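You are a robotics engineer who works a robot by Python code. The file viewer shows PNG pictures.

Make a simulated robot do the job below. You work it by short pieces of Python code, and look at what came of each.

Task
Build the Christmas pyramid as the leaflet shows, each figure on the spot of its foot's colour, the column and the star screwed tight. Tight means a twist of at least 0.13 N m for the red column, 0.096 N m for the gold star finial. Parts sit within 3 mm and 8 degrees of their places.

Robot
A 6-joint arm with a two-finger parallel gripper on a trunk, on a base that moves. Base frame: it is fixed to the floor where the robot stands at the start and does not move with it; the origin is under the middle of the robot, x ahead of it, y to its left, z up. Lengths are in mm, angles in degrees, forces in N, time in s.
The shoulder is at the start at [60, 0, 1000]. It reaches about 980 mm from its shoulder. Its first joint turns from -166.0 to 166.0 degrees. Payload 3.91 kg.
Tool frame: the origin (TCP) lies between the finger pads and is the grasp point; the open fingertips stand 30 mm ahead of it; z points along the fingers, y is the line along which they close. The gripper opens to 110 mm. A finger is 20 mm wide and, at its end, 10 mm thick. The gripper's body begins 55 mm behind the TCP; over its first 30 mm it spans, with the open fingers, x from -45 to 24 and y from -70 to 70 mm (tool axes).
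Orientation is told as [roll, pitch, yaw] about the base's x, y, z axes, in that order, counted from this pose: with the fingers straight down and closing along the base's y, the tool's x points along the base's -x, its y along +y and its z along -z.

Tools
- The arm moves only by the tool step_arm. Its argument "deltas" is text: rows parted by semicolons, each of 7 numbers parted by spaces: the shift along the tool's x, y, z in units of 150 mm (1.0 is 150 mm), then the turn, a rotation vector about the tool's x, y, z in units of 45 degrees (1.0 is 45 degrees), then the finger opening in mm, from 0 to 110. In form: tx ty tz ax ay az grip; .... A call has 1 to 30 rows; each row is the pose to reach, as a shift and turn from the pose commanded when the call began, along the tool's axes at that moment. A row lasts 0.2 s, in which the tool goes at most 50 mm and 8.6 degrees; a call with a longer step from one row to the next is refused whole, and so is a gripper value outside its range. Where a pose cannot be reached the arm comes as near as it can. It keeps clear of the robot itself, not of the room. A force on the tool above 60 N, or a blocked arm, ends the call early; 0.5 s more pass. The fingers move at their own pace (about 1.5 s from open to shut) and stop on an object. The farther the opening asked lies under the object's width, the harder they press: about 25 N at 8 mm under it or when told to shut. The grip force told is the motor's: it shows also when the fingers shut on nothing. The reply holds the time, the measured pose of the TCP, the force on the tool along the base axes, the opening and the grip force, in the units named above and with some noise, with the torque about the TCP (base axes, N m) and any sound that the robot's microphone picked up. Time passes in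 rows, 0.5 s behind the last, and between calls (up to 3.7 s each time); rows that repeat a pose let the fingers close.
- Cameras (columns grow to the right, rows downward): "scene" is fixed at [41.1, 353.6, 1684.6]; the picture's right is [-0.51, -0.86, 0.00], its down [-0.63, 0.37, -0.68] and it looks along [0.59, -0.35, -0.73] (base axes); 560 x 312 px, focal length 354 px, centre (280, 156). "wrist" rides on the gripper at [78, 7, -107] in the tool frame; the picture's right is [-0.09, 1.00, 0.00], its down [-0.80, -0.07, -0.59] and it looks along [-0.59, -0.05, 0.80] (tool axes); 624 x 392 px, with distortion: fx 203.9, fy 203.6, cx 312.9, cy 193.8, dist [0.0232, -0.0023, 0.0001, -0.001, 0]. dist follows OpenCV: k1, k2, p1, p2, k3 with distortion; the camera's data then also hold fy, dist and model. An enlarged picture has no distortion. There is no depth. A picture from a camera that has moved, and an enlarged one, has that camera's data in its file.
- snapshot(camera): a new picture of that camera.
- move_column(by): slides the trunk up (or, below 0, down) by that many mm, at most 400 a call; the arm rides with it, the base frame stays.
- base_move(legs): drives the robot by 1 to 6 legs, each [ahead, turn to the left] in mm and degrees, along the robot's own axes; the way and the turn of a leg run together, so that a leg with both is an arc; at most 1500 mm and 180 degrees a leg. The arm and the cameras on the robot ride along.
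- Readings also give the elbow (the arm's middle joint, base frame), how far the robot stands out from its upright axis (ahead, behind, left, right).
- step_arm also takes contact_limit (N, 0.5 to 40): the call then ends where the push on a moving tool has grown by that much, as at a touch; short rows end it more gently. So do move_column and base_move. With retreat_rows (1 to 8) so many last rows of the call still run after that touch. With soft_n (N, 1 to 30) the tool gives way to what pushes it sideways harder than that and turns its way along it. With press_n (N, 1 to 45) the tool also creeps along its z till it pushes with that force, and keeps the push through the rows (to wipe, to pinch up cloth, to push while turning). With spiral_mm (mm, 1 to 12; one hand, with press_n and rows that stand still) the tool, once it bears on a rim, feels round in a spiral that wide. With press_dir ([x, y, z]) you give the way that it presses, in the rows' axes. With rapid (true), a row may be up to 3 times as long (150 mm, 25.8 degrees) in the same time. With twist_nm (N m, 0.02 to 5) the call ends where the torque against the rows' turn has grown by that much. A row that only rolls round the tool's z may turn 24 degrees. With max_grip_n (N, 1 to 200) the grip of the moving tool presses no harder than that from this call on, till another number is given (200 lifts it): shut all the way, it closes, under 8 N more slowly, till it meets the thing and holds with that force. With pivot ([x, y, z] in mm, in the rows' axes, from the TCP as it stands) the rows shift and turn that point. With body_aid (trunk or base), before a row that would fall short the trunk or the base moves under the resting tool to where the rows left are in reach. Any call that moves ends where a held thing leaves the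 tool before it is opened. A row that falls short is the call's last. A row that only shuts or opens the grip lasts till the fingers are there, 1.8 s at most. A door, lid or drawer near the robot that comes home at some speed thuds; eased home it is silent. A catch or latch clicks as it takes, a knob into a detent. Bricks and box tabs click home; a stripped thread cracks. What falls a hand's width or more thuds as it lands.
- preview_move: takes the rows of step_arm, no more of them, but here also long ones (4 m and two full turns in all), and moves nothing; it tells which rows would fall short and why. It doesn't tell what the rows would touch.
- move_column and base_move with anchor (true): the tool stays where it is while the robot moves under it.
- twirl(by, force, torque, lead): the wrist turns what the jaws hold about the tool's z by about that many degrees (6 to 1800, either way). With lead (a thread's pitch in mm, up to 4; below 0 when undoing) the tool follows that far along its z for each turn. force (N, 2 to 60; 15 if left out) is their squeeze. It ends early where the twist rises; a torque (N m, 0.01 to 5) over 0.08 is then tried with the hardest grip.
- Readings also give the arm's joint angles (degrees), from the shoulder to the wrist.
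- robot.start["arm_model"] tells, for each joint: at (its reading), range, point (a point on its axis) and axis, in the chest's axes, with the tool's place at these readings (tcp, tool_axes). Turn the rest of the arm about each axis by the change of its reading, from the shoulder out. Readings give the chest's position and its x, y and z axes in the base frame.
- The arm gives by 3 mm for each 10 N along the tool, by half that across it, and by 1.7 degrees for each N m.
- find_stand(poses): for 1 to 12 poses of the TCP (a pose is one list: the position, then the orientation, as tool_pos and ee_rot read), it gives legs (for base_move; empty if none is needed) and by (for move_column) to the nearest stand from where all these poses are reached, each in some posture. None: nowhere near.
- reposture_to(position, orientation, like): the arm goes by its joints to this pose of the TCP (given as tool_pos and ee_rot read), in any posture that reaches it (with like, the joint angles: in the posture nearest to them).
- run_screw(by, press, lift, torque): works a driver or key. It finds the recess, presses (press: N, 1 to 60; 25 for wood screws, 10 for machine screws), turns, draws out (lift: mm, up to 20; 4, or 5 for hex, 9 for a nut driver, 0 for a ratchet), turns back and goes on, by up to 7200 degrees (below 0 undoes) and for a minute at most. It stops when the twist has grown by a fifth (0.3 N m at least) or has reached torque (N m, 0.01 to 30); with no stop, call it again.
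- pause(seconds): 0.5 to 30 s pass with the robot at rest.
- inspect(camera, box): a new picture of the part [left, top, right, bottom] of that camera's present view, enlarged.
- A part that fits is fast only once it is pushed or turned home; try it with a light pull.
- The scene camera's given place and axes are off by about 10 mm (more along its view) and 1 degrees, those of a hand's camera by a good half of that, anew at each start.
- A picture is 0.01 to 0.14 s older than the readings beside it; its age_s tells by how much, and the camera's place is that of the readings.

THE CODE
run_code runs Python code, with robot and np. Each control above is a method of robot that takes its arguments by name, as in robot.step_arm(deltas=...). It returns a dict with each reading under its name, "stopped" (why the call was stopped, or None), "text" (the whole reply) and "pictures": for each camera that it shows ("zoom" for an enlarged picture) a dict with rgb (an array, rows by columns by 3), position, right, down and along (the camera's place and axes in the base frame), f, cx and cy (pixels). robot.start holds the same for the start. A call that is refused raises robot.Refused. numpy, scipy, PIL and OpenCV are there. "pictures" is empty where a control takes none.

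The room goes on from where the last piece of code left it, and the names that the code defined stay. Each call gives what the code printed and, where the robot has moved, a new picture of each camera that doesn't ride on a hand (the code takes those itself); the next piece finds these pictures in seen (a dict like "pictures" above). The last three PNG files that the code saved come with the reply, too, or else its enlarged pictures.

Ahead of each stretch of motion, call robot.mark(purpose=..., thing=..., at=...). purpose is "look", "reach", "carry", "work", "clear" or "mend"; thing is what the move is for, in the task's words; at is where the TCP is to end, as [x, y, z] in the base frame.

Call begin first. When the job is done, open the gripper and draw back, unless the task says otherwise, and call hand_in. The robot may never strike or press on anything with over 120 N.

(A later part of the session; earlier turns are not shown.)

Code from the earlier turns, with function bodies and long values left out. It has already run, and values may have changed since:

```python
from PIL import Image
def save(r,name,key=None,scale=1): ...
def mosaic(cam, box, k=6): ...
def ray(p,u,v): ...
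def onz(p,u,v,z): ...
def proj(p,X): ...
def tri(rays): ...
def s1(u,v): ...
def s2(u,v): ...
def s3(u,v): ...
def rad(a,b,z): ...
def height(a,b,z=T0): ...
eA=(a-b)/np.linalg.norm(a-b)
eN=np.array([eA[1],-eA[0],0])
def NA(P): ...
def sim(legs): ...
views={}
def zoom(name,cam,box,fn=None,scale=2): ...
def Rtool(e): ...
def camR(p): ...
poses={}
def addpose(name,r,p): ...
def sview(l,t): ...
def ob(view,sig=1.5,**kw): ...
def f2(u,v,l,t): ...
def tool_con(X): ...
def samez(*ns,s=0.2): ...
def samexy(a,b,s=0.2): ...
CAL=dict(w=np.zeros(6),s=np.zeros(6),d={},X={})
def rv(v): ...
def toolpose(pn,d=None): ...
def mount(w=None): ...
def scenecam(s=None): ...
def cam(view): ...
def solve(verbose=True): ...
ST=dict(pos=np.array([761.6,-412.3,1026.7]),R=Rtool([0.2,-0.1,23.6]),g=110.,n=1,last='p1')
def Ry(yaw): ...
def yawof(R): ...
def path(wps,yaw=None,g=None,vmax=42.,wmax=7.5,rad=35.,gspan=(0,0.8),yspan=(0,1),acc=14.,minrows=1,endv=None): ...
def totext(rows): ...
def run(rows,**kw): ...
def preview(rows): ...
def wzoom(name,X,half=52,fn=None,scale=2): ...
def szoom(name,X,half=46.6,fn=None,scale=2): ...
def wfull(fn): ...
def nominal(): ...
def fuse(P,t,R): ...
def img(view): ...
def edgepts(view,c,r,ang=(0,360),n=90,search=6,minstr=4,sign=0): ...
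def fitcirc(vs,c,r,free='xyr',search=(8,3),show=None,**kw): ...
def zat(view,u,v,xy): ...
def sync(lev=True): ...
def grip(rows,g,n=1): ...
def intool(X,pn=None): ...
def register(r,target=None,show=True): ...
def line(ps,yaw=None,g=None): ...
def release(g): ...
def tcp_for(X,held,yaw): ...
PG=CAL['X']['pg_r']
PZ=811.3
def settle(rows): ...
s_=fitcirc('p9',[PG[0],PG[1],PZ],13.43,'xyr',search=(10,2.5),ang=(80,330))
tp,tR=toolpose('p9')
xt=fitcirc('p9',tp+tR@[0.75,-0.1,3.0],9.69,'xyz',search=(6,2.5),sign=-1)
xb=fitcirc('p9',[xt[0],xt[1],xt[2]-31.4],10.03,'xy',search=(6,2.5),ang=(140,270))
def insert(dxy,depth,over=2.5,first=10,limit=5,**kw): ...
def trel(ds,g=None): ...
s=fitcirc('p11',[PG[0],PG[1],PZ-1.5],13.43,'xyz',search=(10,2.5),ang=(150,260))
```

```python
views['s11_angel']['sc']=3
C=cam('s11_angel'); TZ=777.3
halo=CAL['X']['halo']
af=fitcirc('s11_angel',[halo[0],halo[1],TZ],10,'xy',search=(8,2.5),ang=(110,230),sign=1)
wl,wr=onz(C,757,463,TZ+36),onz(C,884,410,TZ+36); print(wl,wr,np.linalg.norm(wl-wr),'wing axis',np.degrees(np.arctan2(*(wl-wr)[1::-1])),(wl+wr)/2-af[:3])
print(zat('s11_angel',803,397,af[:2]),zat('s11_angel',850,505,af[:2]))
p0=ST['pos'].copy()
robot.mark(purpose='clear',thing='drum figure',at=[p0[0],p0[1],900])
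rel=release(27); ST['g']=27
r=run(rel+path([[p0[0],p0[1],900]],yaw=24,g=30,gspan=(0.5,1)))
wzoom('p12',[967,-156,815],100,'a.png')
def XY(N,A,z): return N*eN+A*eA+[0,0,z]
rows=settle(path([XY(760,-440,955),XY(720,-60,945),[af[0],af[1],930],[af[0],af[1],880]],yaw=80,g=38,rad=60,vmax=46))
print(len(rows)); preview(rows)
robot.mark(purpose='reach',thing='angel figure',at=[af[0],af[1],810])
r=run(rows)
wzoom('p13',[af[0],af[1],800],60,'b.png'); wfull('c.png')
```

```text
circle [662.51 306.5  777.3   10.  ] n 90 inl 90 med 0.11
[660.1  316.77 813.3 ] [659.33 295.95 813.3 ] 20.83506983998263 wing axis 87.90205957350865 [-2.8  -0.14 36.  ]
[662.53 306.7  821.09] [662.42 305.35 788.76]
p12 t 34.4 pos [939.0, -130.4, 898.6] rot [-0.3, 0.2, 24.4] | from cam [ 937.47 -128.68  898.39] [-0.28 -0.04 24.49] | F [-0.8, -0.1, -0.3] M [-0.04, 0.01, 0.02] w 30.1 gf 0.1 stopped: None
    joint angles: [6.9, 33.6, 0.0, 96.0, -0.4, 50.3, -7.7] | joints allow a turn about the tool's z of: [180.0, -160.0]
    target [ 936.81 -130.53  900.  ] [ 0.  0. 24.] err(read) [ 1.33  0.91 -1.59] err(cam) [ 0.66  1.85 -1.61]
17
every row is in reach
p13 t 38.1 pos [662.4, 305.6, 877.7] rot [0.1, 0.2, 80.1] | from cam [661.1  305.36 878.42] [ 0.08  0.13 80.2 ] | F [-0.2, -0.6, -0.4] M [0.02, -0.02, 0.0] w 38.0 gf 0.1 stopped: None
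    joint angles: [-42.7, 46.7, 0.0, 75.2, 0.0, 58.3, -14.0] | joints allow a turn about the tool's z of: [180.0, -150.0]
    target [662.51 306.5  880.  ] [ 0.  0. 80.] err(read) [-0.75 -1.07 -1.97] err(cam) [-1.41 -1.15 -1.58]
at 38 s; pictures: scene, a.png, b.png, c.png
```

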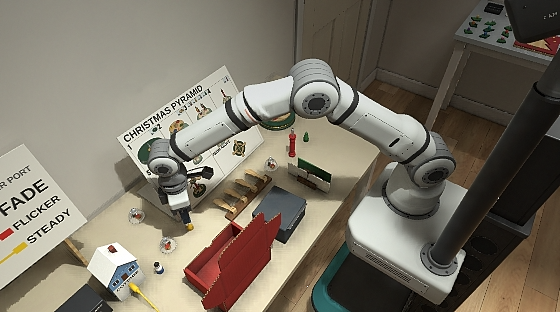

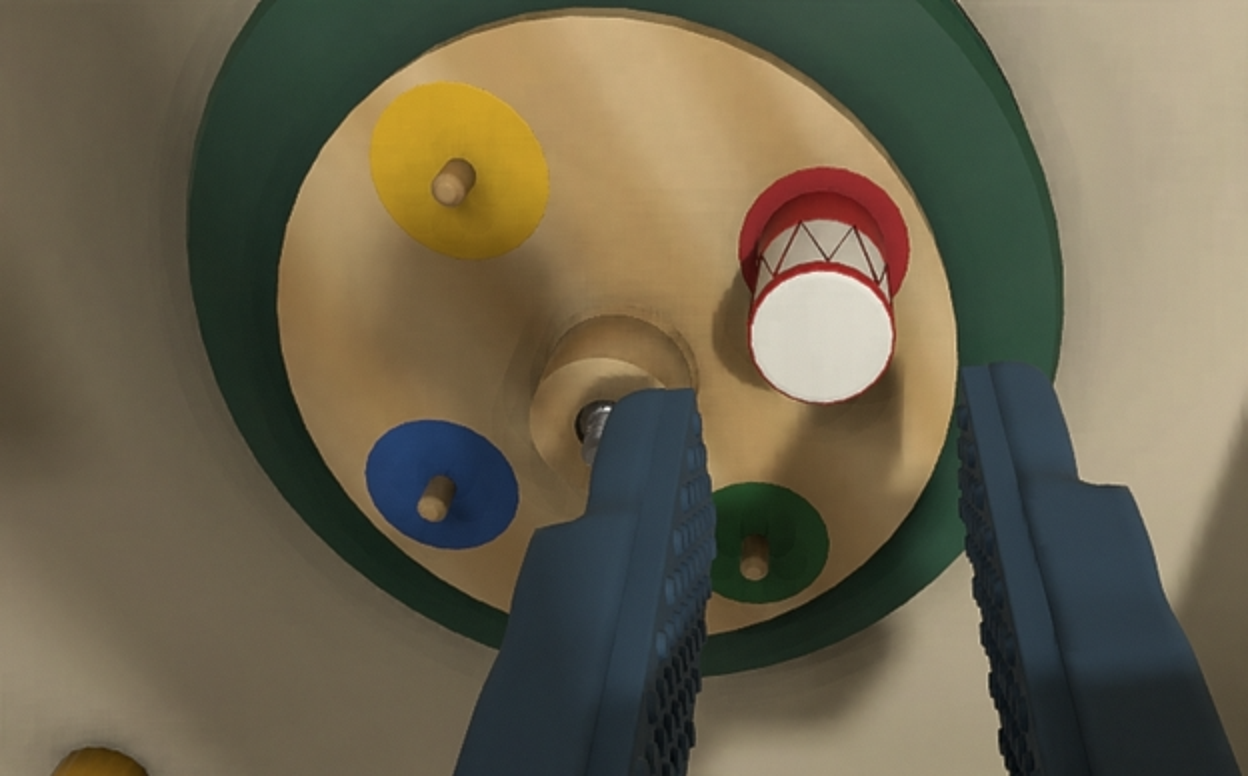

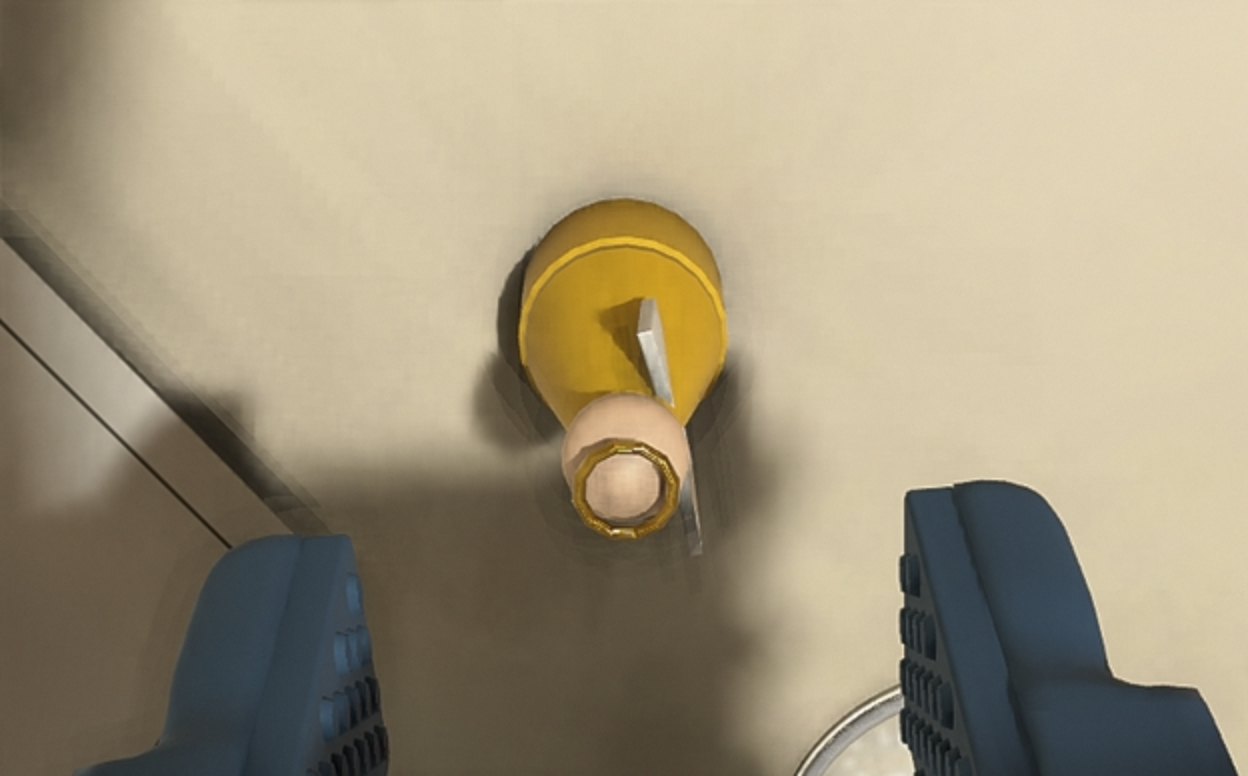

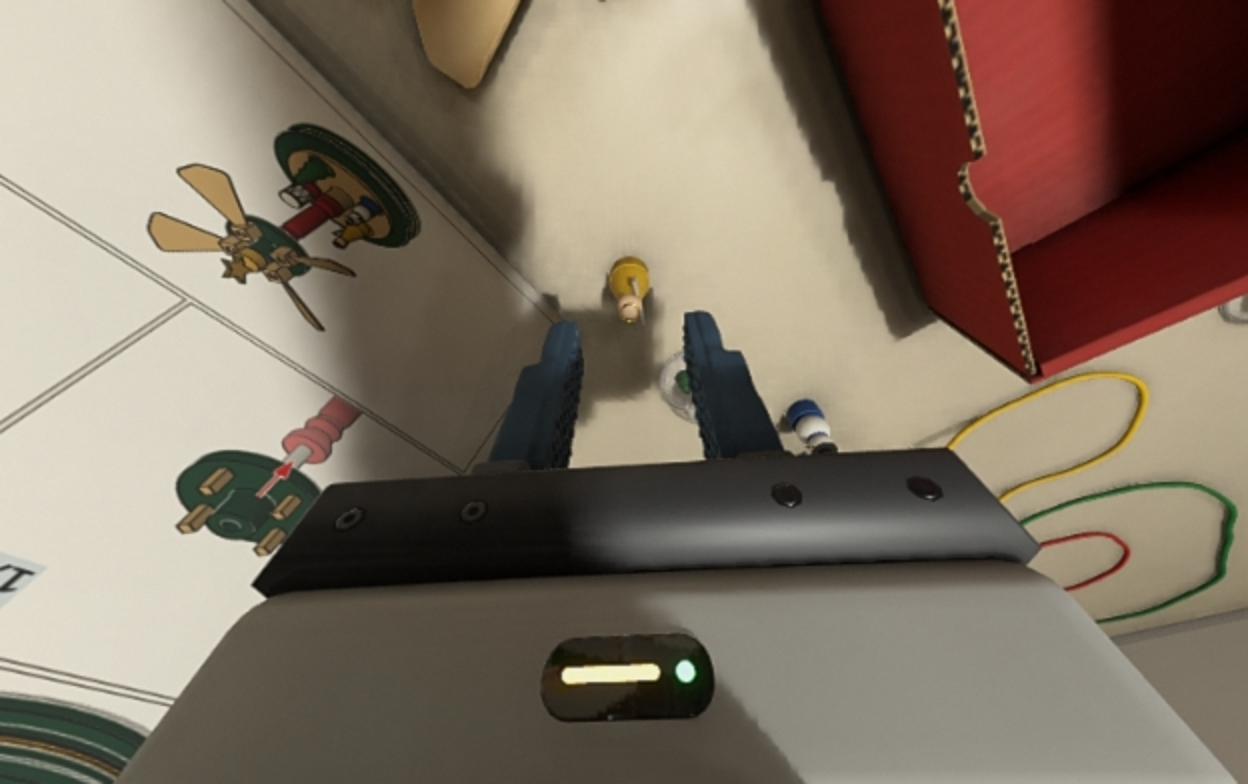

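```python
z=zoom('p13leaf','wrist',[120,65,224,130]); z['pose']='p13'
im=np.rot90(z['rgb'],-1); Image.fromarray(im).resize((im.shape[1]*2,im.shape[0]*2),Image.BICUBIC).save('a.png')
wzoom('p13snow',[577,423,795],52,'b.png')
szoom('s13snow',[577,423,795],fn='c.png',scale=3)
C=cam('p13'); 
hl=fitcirc([('p13',(0,360))],[af[0],af[1],821.5],4.2,'xyr',search=(8,2.5),sign=1)
ft=fitcirc([('p13',(180,340)),('s11_angel',(110,230))],[af[0],af[1],TZ],10,'xyz',search=(8,2.5),sign=1)
ft1=fitcirc([('p13',(180,340))],[af[0],af[1],TZ],10,'xyr',search=(8,2.5),sign=1)
wl,wr=onz(C,696,552,TZ+36),onz(C,644,334,TZ+36); print(wl,wr,np.linalg.norm(wl-wr),'wing axis',np.degrees(np.arctan2(*(wl-wr)[1::-1])))
```

```text
circle [662.48 306.04 821.5    4.13] n 75 inl 38 med 0.76
circle [662.46 306.59 777.41  10.  ] n 168 inl 165 med 0.12
circle [662.48 306.65 777.3   10.02] n 79 inl 75 med 0.13
[658.85 317.77 813.3 ] [658.41 296.98 813.3 ] 20.797921962595467 wing axis 88.77604149766205
at 38 s; pictures: a.png, b.png, c.png
```

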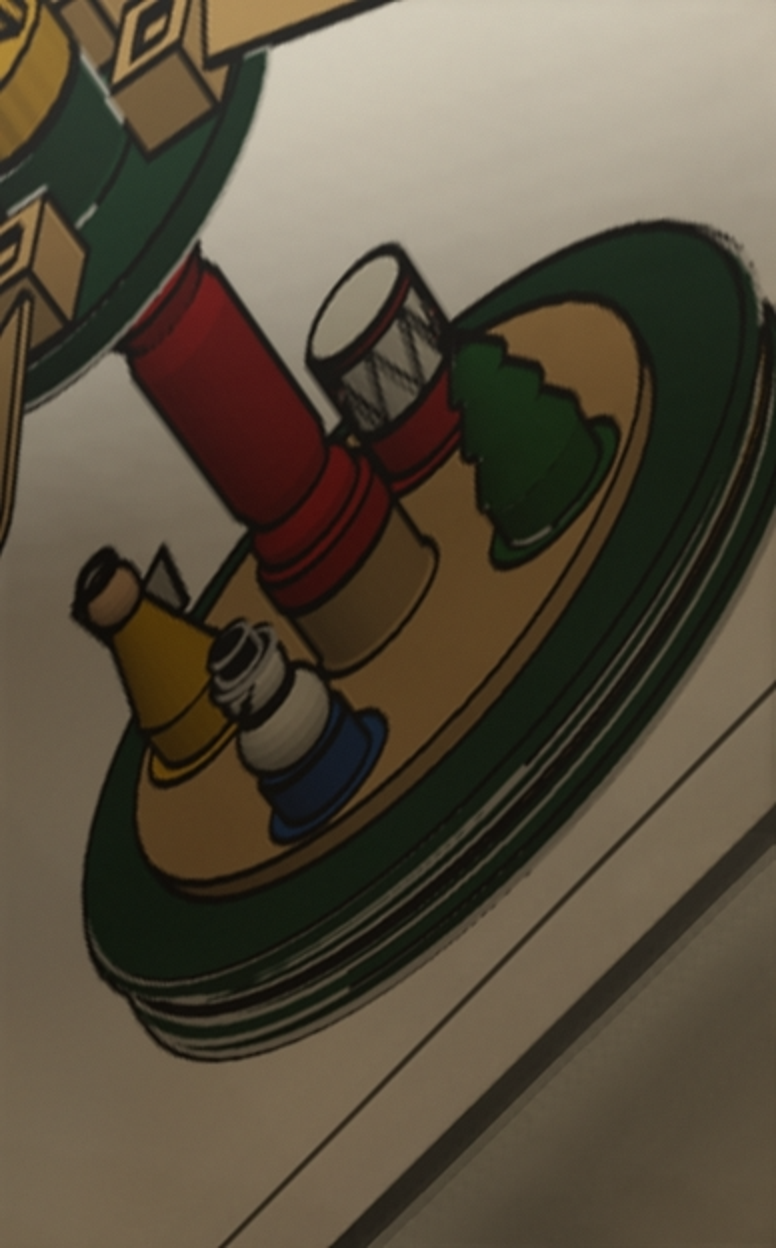

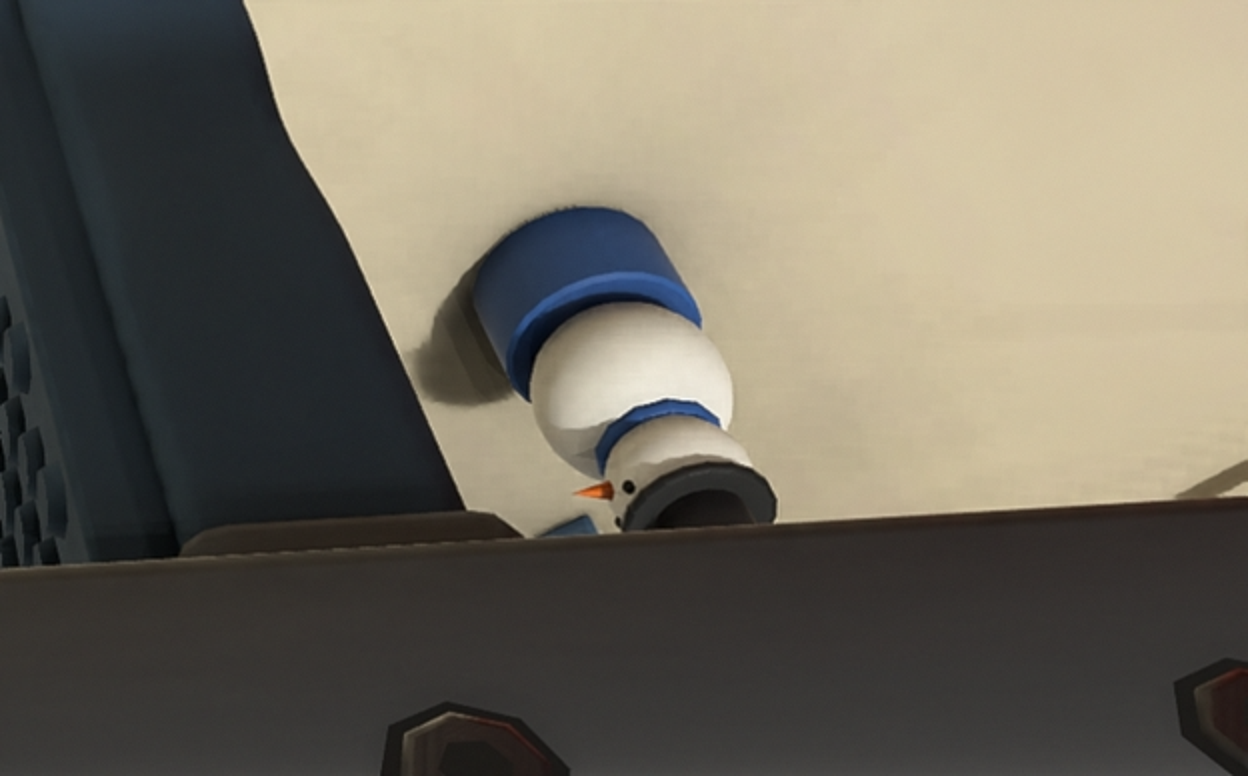

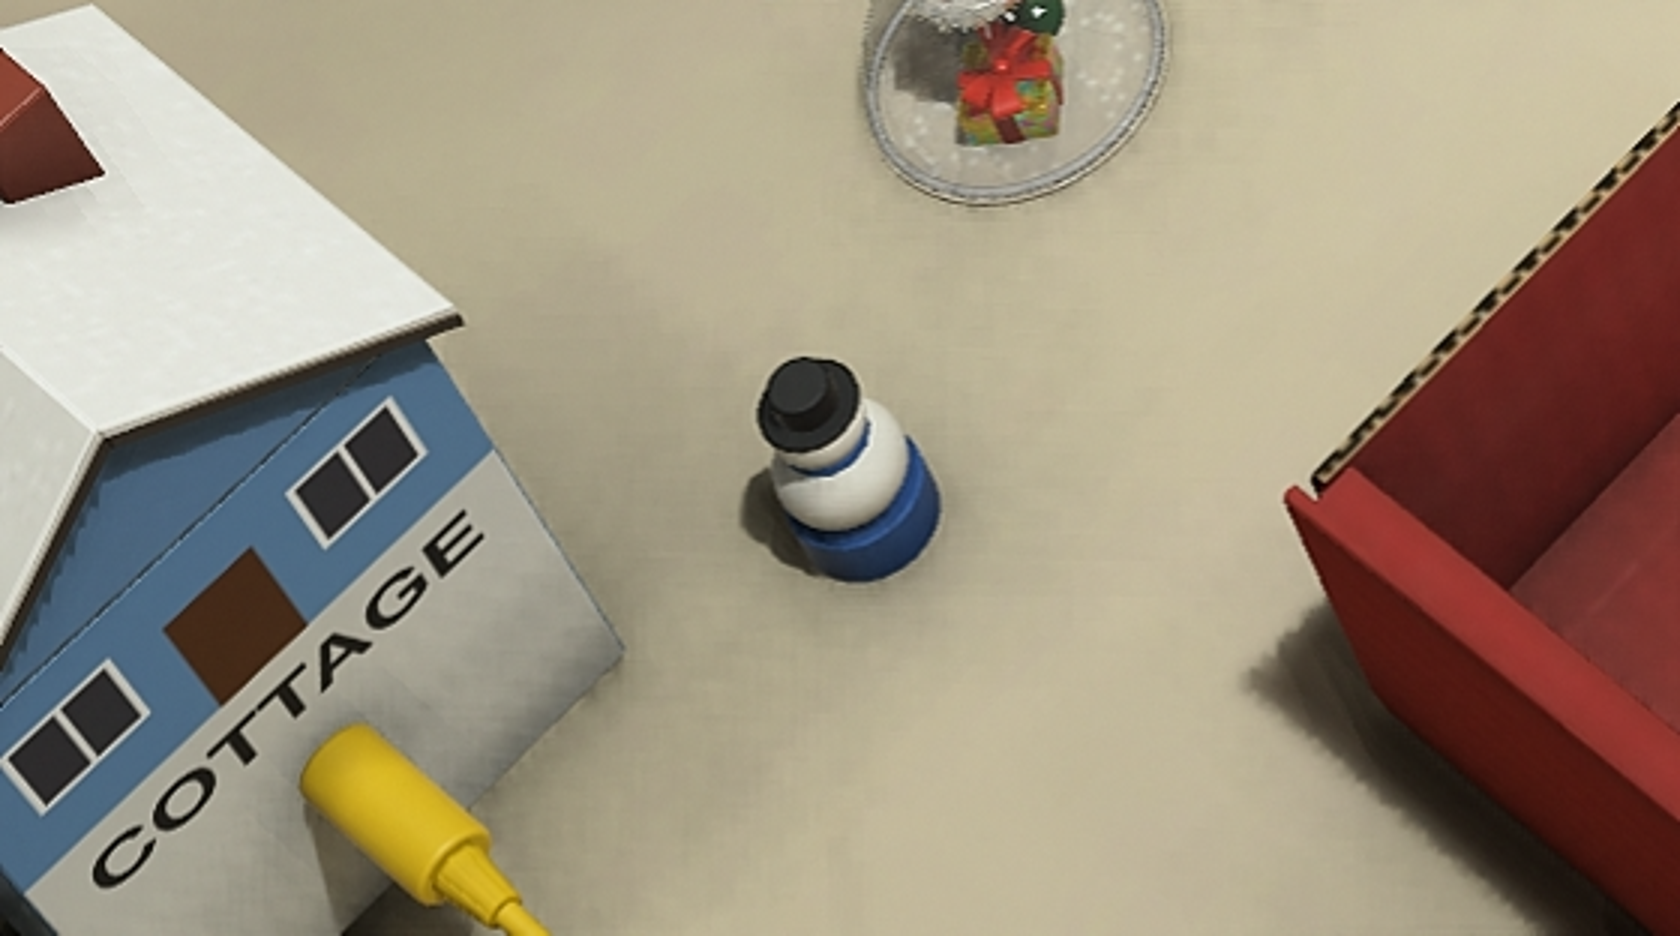

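```python
sync(); ST['R']=Ry(80)
rows=path([[ft[0],ft[1],810.0]],yaw=80,g=32,acc=8); rows=grip(rows+[rows[-1]],11)
robot.mark(purpose='reach',thing='angel figure',at=[ft[0],ft[1],810])
r=run(rows)
wzoom('p14',[ft[0],ft[1],795],60,'a.png')
xb=fitcirc('p14',[ft[0],ft[1],TZ],10.02,'xy',search=(8,2.5),ang=(200,320),sign=1); print(intool(xb))
xs={}
for k in 'ybg':
    P=CAL['X']['pg_'+k]; xs[k]=fitcirc('p12',[P[0],P[1],811],13.43,'xyz',search=(8,2.5),ang=(0,360) if k!='g' else (0,220))
P=CAL['X']['pg_r']; fitcirc('p12',[P[0],P[1],811],13.43,'xyz',search=(8,2.5),ang=(100,310)); fitcirc('p12',[P[0],P[1],842.4],9.69,'xyz',search=(8,2.5),sign=-1)
```

```text
p14 t 40.3 pos [662.1, 306.6, 809.0] rot [0.0, 0.2, 80.1] | from cam [660.19 306.64 809.42] [ 0.03  0.13 80.2 ] | F [-0.7, -0.5, 1.5] M [-0.03, -0.04, -0.01] w 19.0 gf 20.8 stopped: None
    mean force: [0.56, 0.15, 0.76] | joint angles: [-42.8, 52.0, 0.0, 76.6, 0.0, 51.6, -13.9] | joints allow a turn about the tool's z of: [180.0, -150.0]
    target [662.46 306.59 810.  ] [ 0.  0. 80.] err(read) [-1.28 -0.01 -0.81] err(cam) [-2.27  0.05 -0.58]
circle [661.37 307.53 777.3   10.02] n 77 inl 62 med 0.49
[-1.06 -0.03 31.88]
circle [ 943.19 -187.81  810.2    13.43] n 90 inl 90 med 0.09
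circle [ 999.82 -180.89  809.35   13.43] n 90 inl 90 med 0.08
circle [ 992.86 -124.38  809.15   13.43] n 90 inl 90 med 0.11
circle [ 936.16 -131.53  810.22   13.43] n 90 inl 90 med 0.09
circle [ 936.48 -131.77  841.69    9.69] n 90 inl 90 med 0.12
at 40 s; pictures: scene, a.png
```

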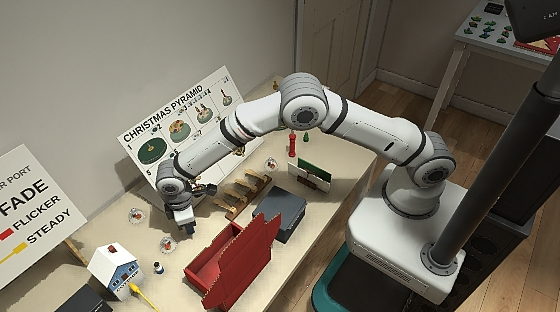

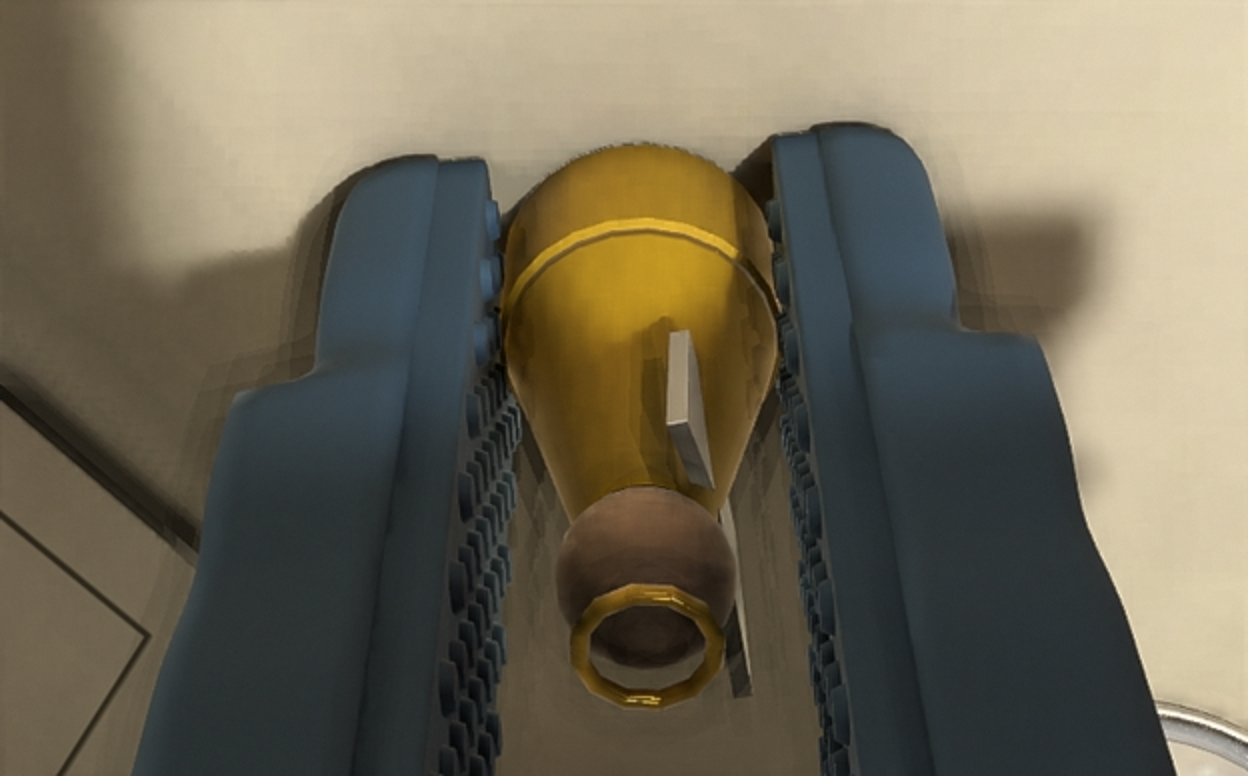

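```python
held=np.array([-0.85,-0.03,32.3])
ST['pos']=np.array([661.8,306.6,809.6])
PG=np.array([942.4,-188.2]); PZ=811.0; yw=43.4
hov=tcp_for([PG[0],PG[1],PZ+27],held,yw)
rows=settle(path([[ft[0],ft[1],935],XY(720,-60,950),XY(750,-430,955),[hov[0],hov[1],925],hov],yaw=yw,rad=60,vmax=46,yspan=(0.1,0.9)))
print(len(rows),[np.round(NA(r_[0])) for r_ in rows])
robot.mark(purpose='carry',thing='angel figure',at=list(tcp_for([PG[0],PG[1],PZ],held,yw)))
r=run(rows)
wzoom('p15',[PG[0],PG[1],PZ+22],60,'a.png'); szoom('s15',[PG[0],PG[1],825],fn='b.png')
s=fitcirc('p15',[PG[0],PG[1],PZ],13.43,'xyz',search=(10,2.5),ang=(yw+60,yw+300)); print(intool(s))
```

```text
21 [array([729.,  12., 816.]), array([729.,  12., 836.]), array([730.,  12., 869.]), array([729.,   7., 912.]), array([725., -21., 942.]), array([722., -64., 948.]), array([ 724., -108.,  951.]), array([ 727., -151.,  951.]), array([ 731., -195.,  952.]), array([ 734., -238.,  952.]), array([ 738., -282.,  953.]), array([ 741., -325.,  954.]), array([ 745., -368.,  954.]), array([ 750., -412.,  953.]), array([ 758., -454.,  948.]), array([ 768., -495.,  939.]), array([ 779., -534.,  923.]), array([ 784., -552.,  897.]), array([ 785., -554.,  877.]), array([ 785., -554.,  870.]), array([ 785., -554.,  870.])]
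p15 t 44.7 pos [944.9, -187.6, 871.9] rot [0.1, 0.3, 43.6] | from cam [ 944.37 -187.67  871.28] [ 0.    0.23 43.51] | F [0.8, 0.1, -0.1] M [0.01, -0.05, -0.03] w 19.0 gf 20.8 stopped: None
    joint angles: [12.9, 35.2, 0.0, 98.4, -0.3, 46.6, -32.8] | joints allow a turn about the tool's z of: [200.0, -140.0]
    target [ 941.76 -188.76  870.3 ] [ 0.   0.  43.4] err(read) [2.8  1.16 1.27] err(cam) [2.61 1.09 0.98]
circle [ 942.79 -186.57  811.55   13.43] n 87 inl 86 med 0.18
[ 0.29  1.91 60.02]
at 45 s; pictures: scene, a.png, b.png
```

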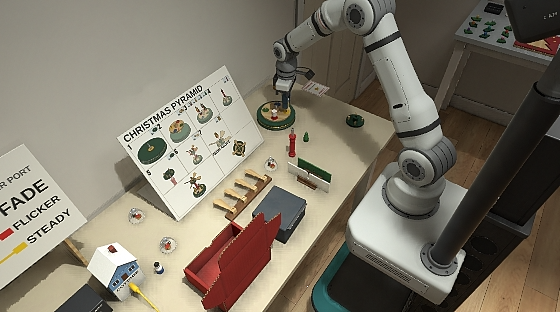

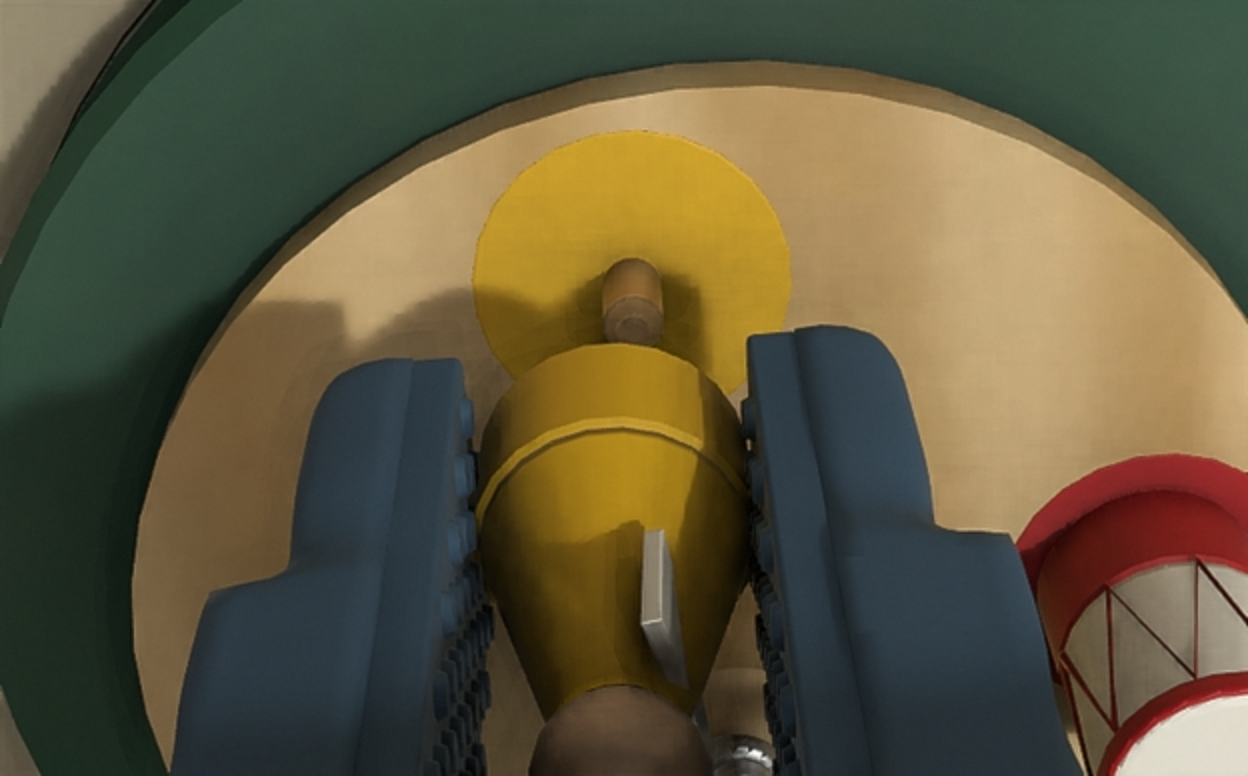

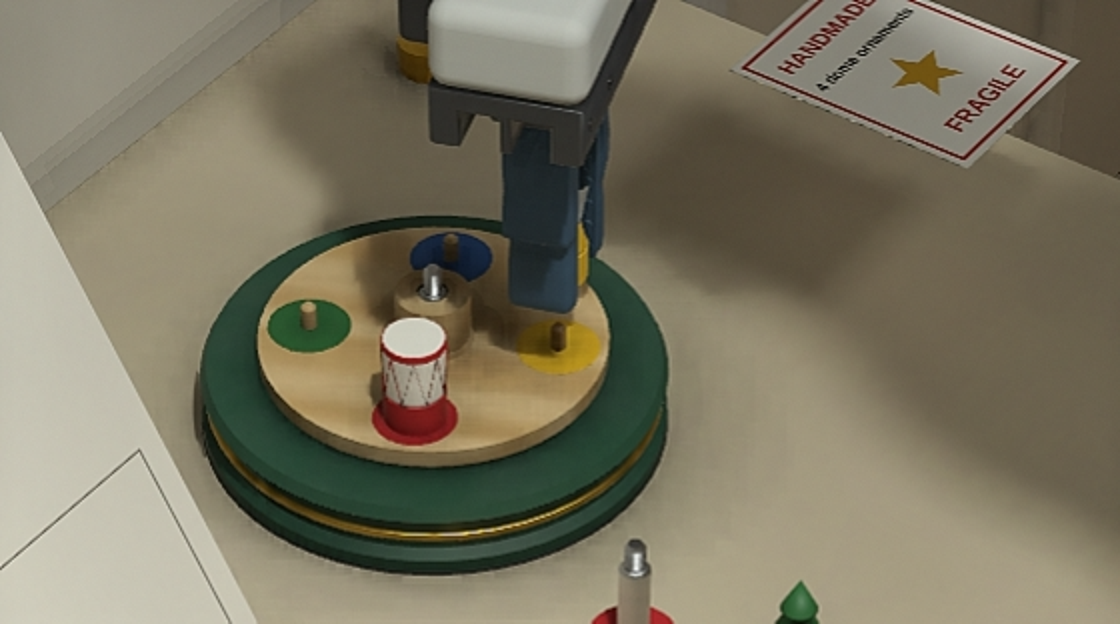

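```python
tp,tR=toolpose('p15')
xb=fitcirc('p15',tp+tR@held,10.02,'xy',search=(5,2.5),ang=(yw+125,yw+235),minstr=2); hb=intool(xb); print(hb)
d=intool(s)-hb; print(d)
if np.abs(hb-held).max()>0.6: d=intool(s)-held
robot.mark(purpose='carry',thing='angel figure',at=list(tcp_for([PG[0],PG[1],PZ],held,yw)))
r=insert(d[:2],d[2],over=5.5,limit=6)
wzoom('p16',[PG[0],PG[1],PZ+12],60,'a.png'); szoom('s16',[PG[0],PG[1],825],fn='b.png')
s=fitcirc('p16',[PG[0],PG[1],PZ-1],13.43,'xyz',search=(10,2.5),ang=(yw+125,yw+235)); print(intool(s))
```

```text
circle [ 945.49 -186.76  839.26   10.02] n 89 inl 88 med 0.13
[-1.4  -0.06 32.3 ]
[ 1.69  1.97 27.72]
p16 t 48.0 pos [941.7, -188.0, 844.3] rot [0.1, 0.3, 43.6] | from cam [ 941.83 -187.04  842.51] [ 0.06  0.21 43.63] | F [-0.2, -0.2, 2.0] M [0.03, 0.01, 0.02] w 19.0 gf 20.7 stopped: stopped in row 14: the force on the tool changed by as much as was asked; the commanded pose now lies on the row's line, as far along as the tool got
    joint angles: [12.8, 37.5, 0.0, 99.7, -0.3, 43.1, -32.6] | joints allow a turn about the tool's z of: [200.0, -140.0] | stopped in row 14: the force on the tool changed by as much as was asked; the commanded pose now lies on the row's line, as far along as the tool got
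went down 28.1944111555473 of 27.719761229506688
circle [ 943.07 -186.85  808.74   13.43] n 84 inl 78 med 0.18
[-1.6  -0.47 34.62]
at 48 s; pictures: scene, a.png, b.png
```

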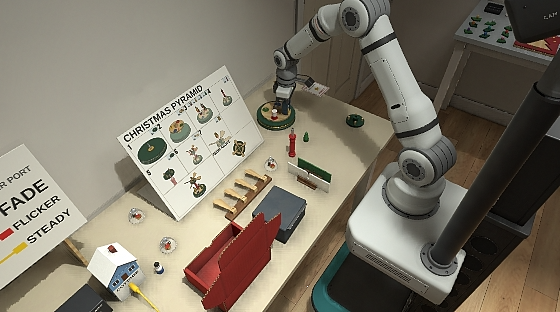

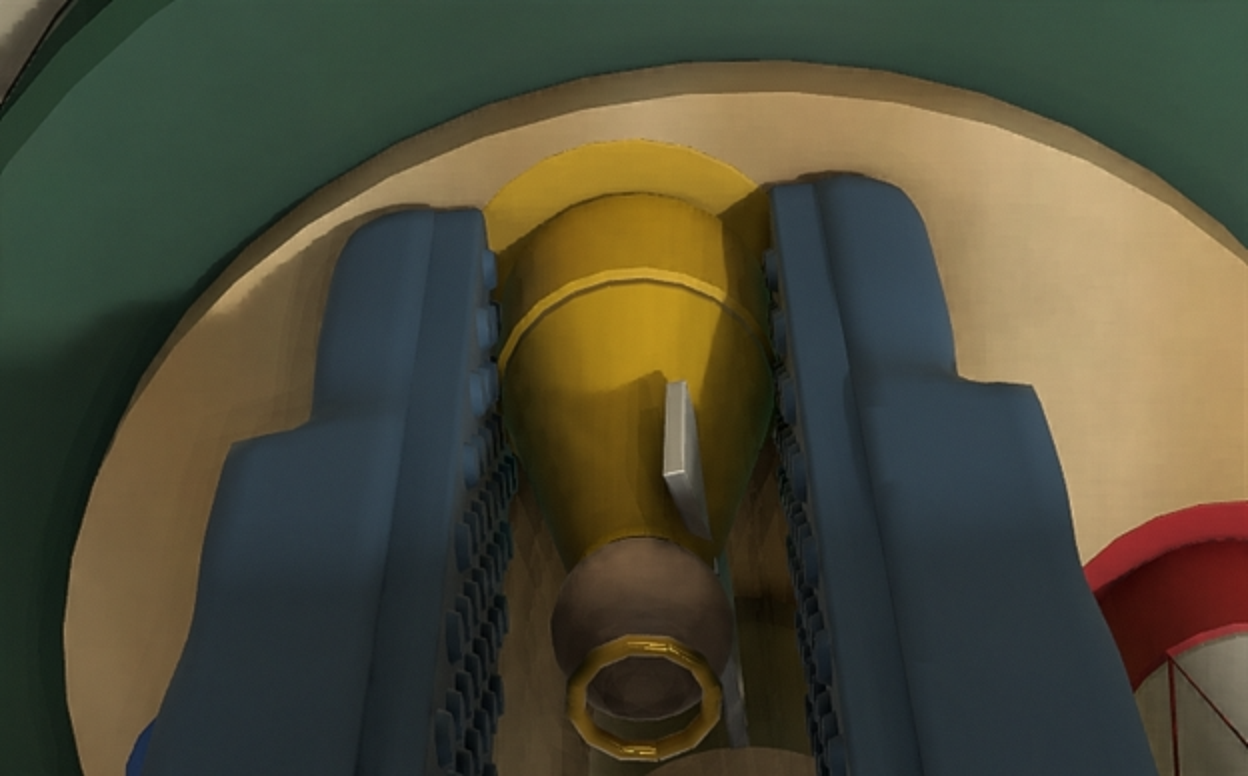

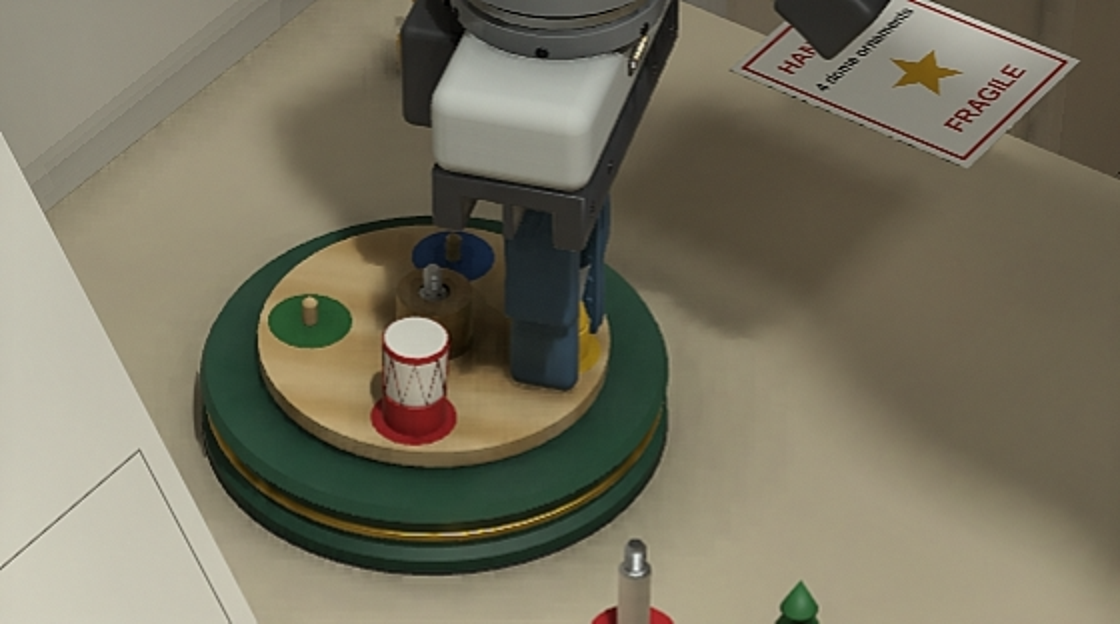

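```python
C=cam('s13snow')
sn=fitcirc([('s13snow',(110,230)),('p13snow',(220,350))],[573,423,TZ],10,'xy',search=(14,5,2.5),sign=1); print('snow NA',NA(sn[:3]))
c0=onz(C,624,652,TZ); c1=onz(C,335,936,TZ); print('cottage corner',c0,NA(c0),NA(c1))
e=(c1-c0)/np.linalg.norm(c1-c0); n=np.array([-e[1],e[0],0])
def onplane(C,u,v,P,n):
    o,d=ray(C,u,v); return o+d*((P-o)@n)/(d@n)
for k,p in dict(walltop=(428,343),eave=(455,305),ridge=(97,432)).items(): print(k,NA(onplane(C,*p,c0,n)),NA(onplane(C,*p,c0-4*eN,n)))
print('eave back',NA(onz(C,95,5,onplane(C,455,305,c0,n)[2])))
print('hat',zat('s13snow',797,388,sn[:2]))
print('box corner',NA(tri([ray(C,1292,488),ray(cam('p13'),0,0)])[0]))
W=dict(poses['p13']['img']); tp,tR=toolpose('p13'); mt,mR=mount(); R=tR@mR; W.update(position=tp+tR@mt,right=R[:,0],down=R[:,1],along=R[:,2])
X,e_=tri([ray(C,1300,488),ray(W,1032/2,380/2)]); print('box corner',NA(X),e_)
Cs=cam('p13snow'); 
for z in (806,808,810): print(onz(Cs,574,493,z)-sn[:3],onz(Cs,612,491,z)-sn[:3])
mm=mosaic('scene',[70,220,200,312]); Image.fromarray(mm).save('a.png')
```

```text
circle [577.35 422.89 777.3   10.  ] n 170 inl 155 med 0.32
snow NA [699.15 152.81 777.3 ]
cottage corner [575.54 460.03 777.3 ] [712.54 187.51 777.3 ] [712.44 238.99 777.3 ]
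walltop [712.54 187.38 873.15] [708.54 188.29 879.25]
eave [712.55 182.02 875.48] [708.55 182.97 881.57]
ridge [712.47 225.64 910.4 ] [708.47 226.26 916.22]
eave back [790.51 182.36 875.48]
hat [577.37 422.78 819.41]
box corner [1001.64  -35.31   99.43]
box corner [615.45 126.8  846.4 ] [0.05, 0.05]
[ 8.79  2.14 28.7 ] [ 5.1   2.83 28.7 ]
[ 9.45 -0.05 30.7 ] [ 5.8   0.64 30.7 ]
[10.12 -2.23 32.7 ] [ 6.51 -1.56 32.7 ]
at 48 s; pictures: a.png
```

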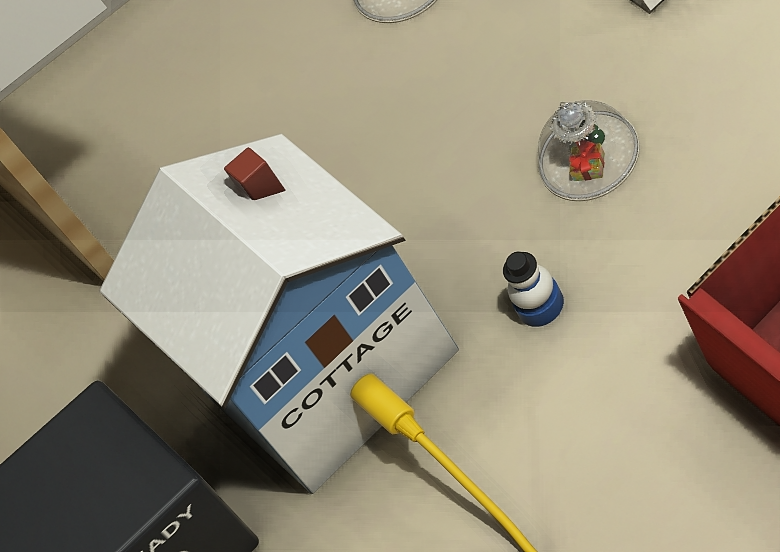

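```python
ST['tilt']=0.
def Ry(yaw,tilt=None): return Rtool([0,-(ST['tilt'] if tilt is None else tilt),yaw])
_path=path
def path(wps,tilt=None,**kw):
    t0=ST['tilt']; t1=t0 if tilt is None else tilt
    Rs=ST['R']; e0=yawof(Rs)
    rows=_path(wps,**kw); n=len(rows); out=[]
    for i,(p,R,g) in enumerate(rows):
        u=(i+1)/n; u=u*u*(3-2*u); y=yawof(R)[2]; f=min(1,2*u)
        out.append((p,Rtool([e0[0]*(1-f),-(t0+(t1-t0)*u)+(e0[1]+t0)*(1-f),y]),g))
    ST['tilt_next']=t1
    return out
_run=run
def run(rows,**kw):
    r=_run(rows,**kw); ST['tilt']=ST.pop('tilt_next',ST['tilt']); return r
p0=ST['pos'].copy(); ST['R']=Ry(ST['yaw'])
robot.mark(purpose='clear',thing='angel figure',at=[p0[0],p0[1],905])
rel=release(28); ST['g']=28
r=run(rel+path([[p0[0],p0[1],905]],g=30,gspan=(0.5,1)))
wzoom('p17',[967,-156,815],100,'a.png')
Rg=Ry(114,12); G=np.array([sn[0],sn[1],785.])-Rg@[0,0,27]; print(G,NA(G))
rows=settle(path([XY(755,-440,958),XY(705,40,960),[G[0],G[1],945],[G[0],G[1],875]],yaw=114,tilt=12,g=34,rad=60,vmax=46,yspan=(0,0.85)))
print(len(rows),[np.round(NA(r_[0])) for r_ in rows]); preview(rows)
```

```text
p17 t 50.0 pos [941.1, -188.3, 905.5] rot [0.1, 0.3, 43.6] | from cam [ 941.19 -186.9   904.47] [-0.04  0.25 43.64] | F [0.2, 0.3, 0.3] M [0.01, -0.01, -0.03] w 29.9 gf 0.0 stopped: None
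    joint angles: [12.8, 32.0, 0.0, 97.8, -0.3, 50.4, -32.7] | joints allow a turn about the tool's z of: [200.0, -140.0]
    target [ 941.78 -187.29  905.  ] [ 0.   0.  43.4] err(read) [-0.68 -0.29 -0.04] err(cam) [-0.58  0.39 -0.53]
[579.64 417.76 811.41] [699.17 147.19 811.41]
22 [array([ 784., -547.,  908.]), array([ 779., -529.,  916.]), array([ 771., -500.,  930.]), array([ 762., -462.,  945.]), array([ 754., -420.,  955.]), array([ 748., -377.,  958.]), array([ 744., -334.,  958.]), array([ 739., -291.,  959.]), array([ 735., -248.,  959.]), array([ 730., -204.,  959.]), array([ 726., -161.,  959.]), array([ 721., -118.,  959.]), array([717., -75., 960.]), array([712., -32., 960.]), array([708.,  12., 959.]), array([705.,  55., 957.]), array([702.,  98., 952.]), array([700., 135., 932.]), array([699., 146., 901.]), array([699., 147., 882.]), array([699., 147., 875.]), array([699., 147., 875.])]
every row is in reach
at 50 s; pictures: scene, a.png
```

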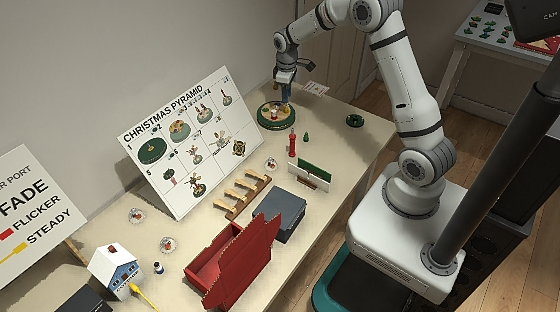

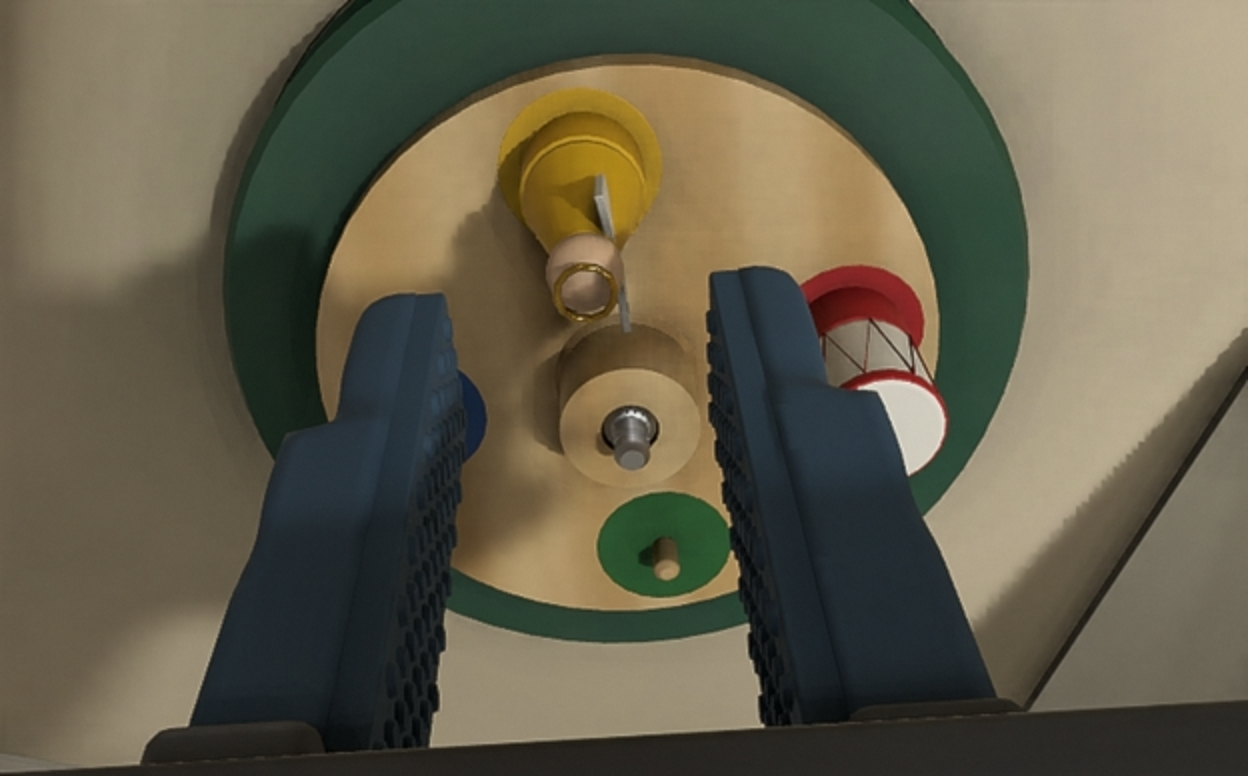

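```python
gs=fitcirc('p17',[992.5,-124,811],13.43,'xyz',search=(8,2.5)); ys=fitcirc('p17',[942,-188,811],13.43,'xyz',search=(8,2.5),ang=(120,330))
robot.mark(purpose='reach',thing='snowman figure',at=list(G))
r=run(rows)
wzoom('p18',[sn[0],sn[1],800],70,'a.png'); wfull('b.png'); szoom('s18',[sn[0],sn[1],860],fn='c.png')
ft=fitcirc([('p18',(220,370))],[sn[0],sn[1],TZ],10,'xy',search=(8,2.5),sign=1)
```

```text
circle [ 992.46 -123.51  809.53   13.43] n 86 inl 85 med 0.07
circle [ 941.76 -186.71  811.79   13.43] n 88 inl 84 med 0.14
p18 t 54.7 pos [578.1, 416.3, 872.9] rot [0.4, -11.6, 114.2] | from cam [577.08 417.44 872.49] [  0.31 -11.63 114.14] | F [0.5, 0.2, -0.3] M [-0.02, 0.01, -0.03] w 32.8 gf 0.0 stopped: None
    joint angles: [-50.2, 54.6, 0.0, 61.3, 9.3, 55.9, -45.2] | joints allow a turn about the tool's z of: [210.0, -120.0]
    target [579.64 417.76 875.  ] [  0. -12. 114.] err(read) [-2.1  -0.93 -2.32] err(cam) [-2.55 -0.32 -2.51]
circle [576.4  423.23 777.3   10.  ] n 81 inl 80 med 0.09
at 55 s; pictures: scene, a.png, b.png, c.png
```

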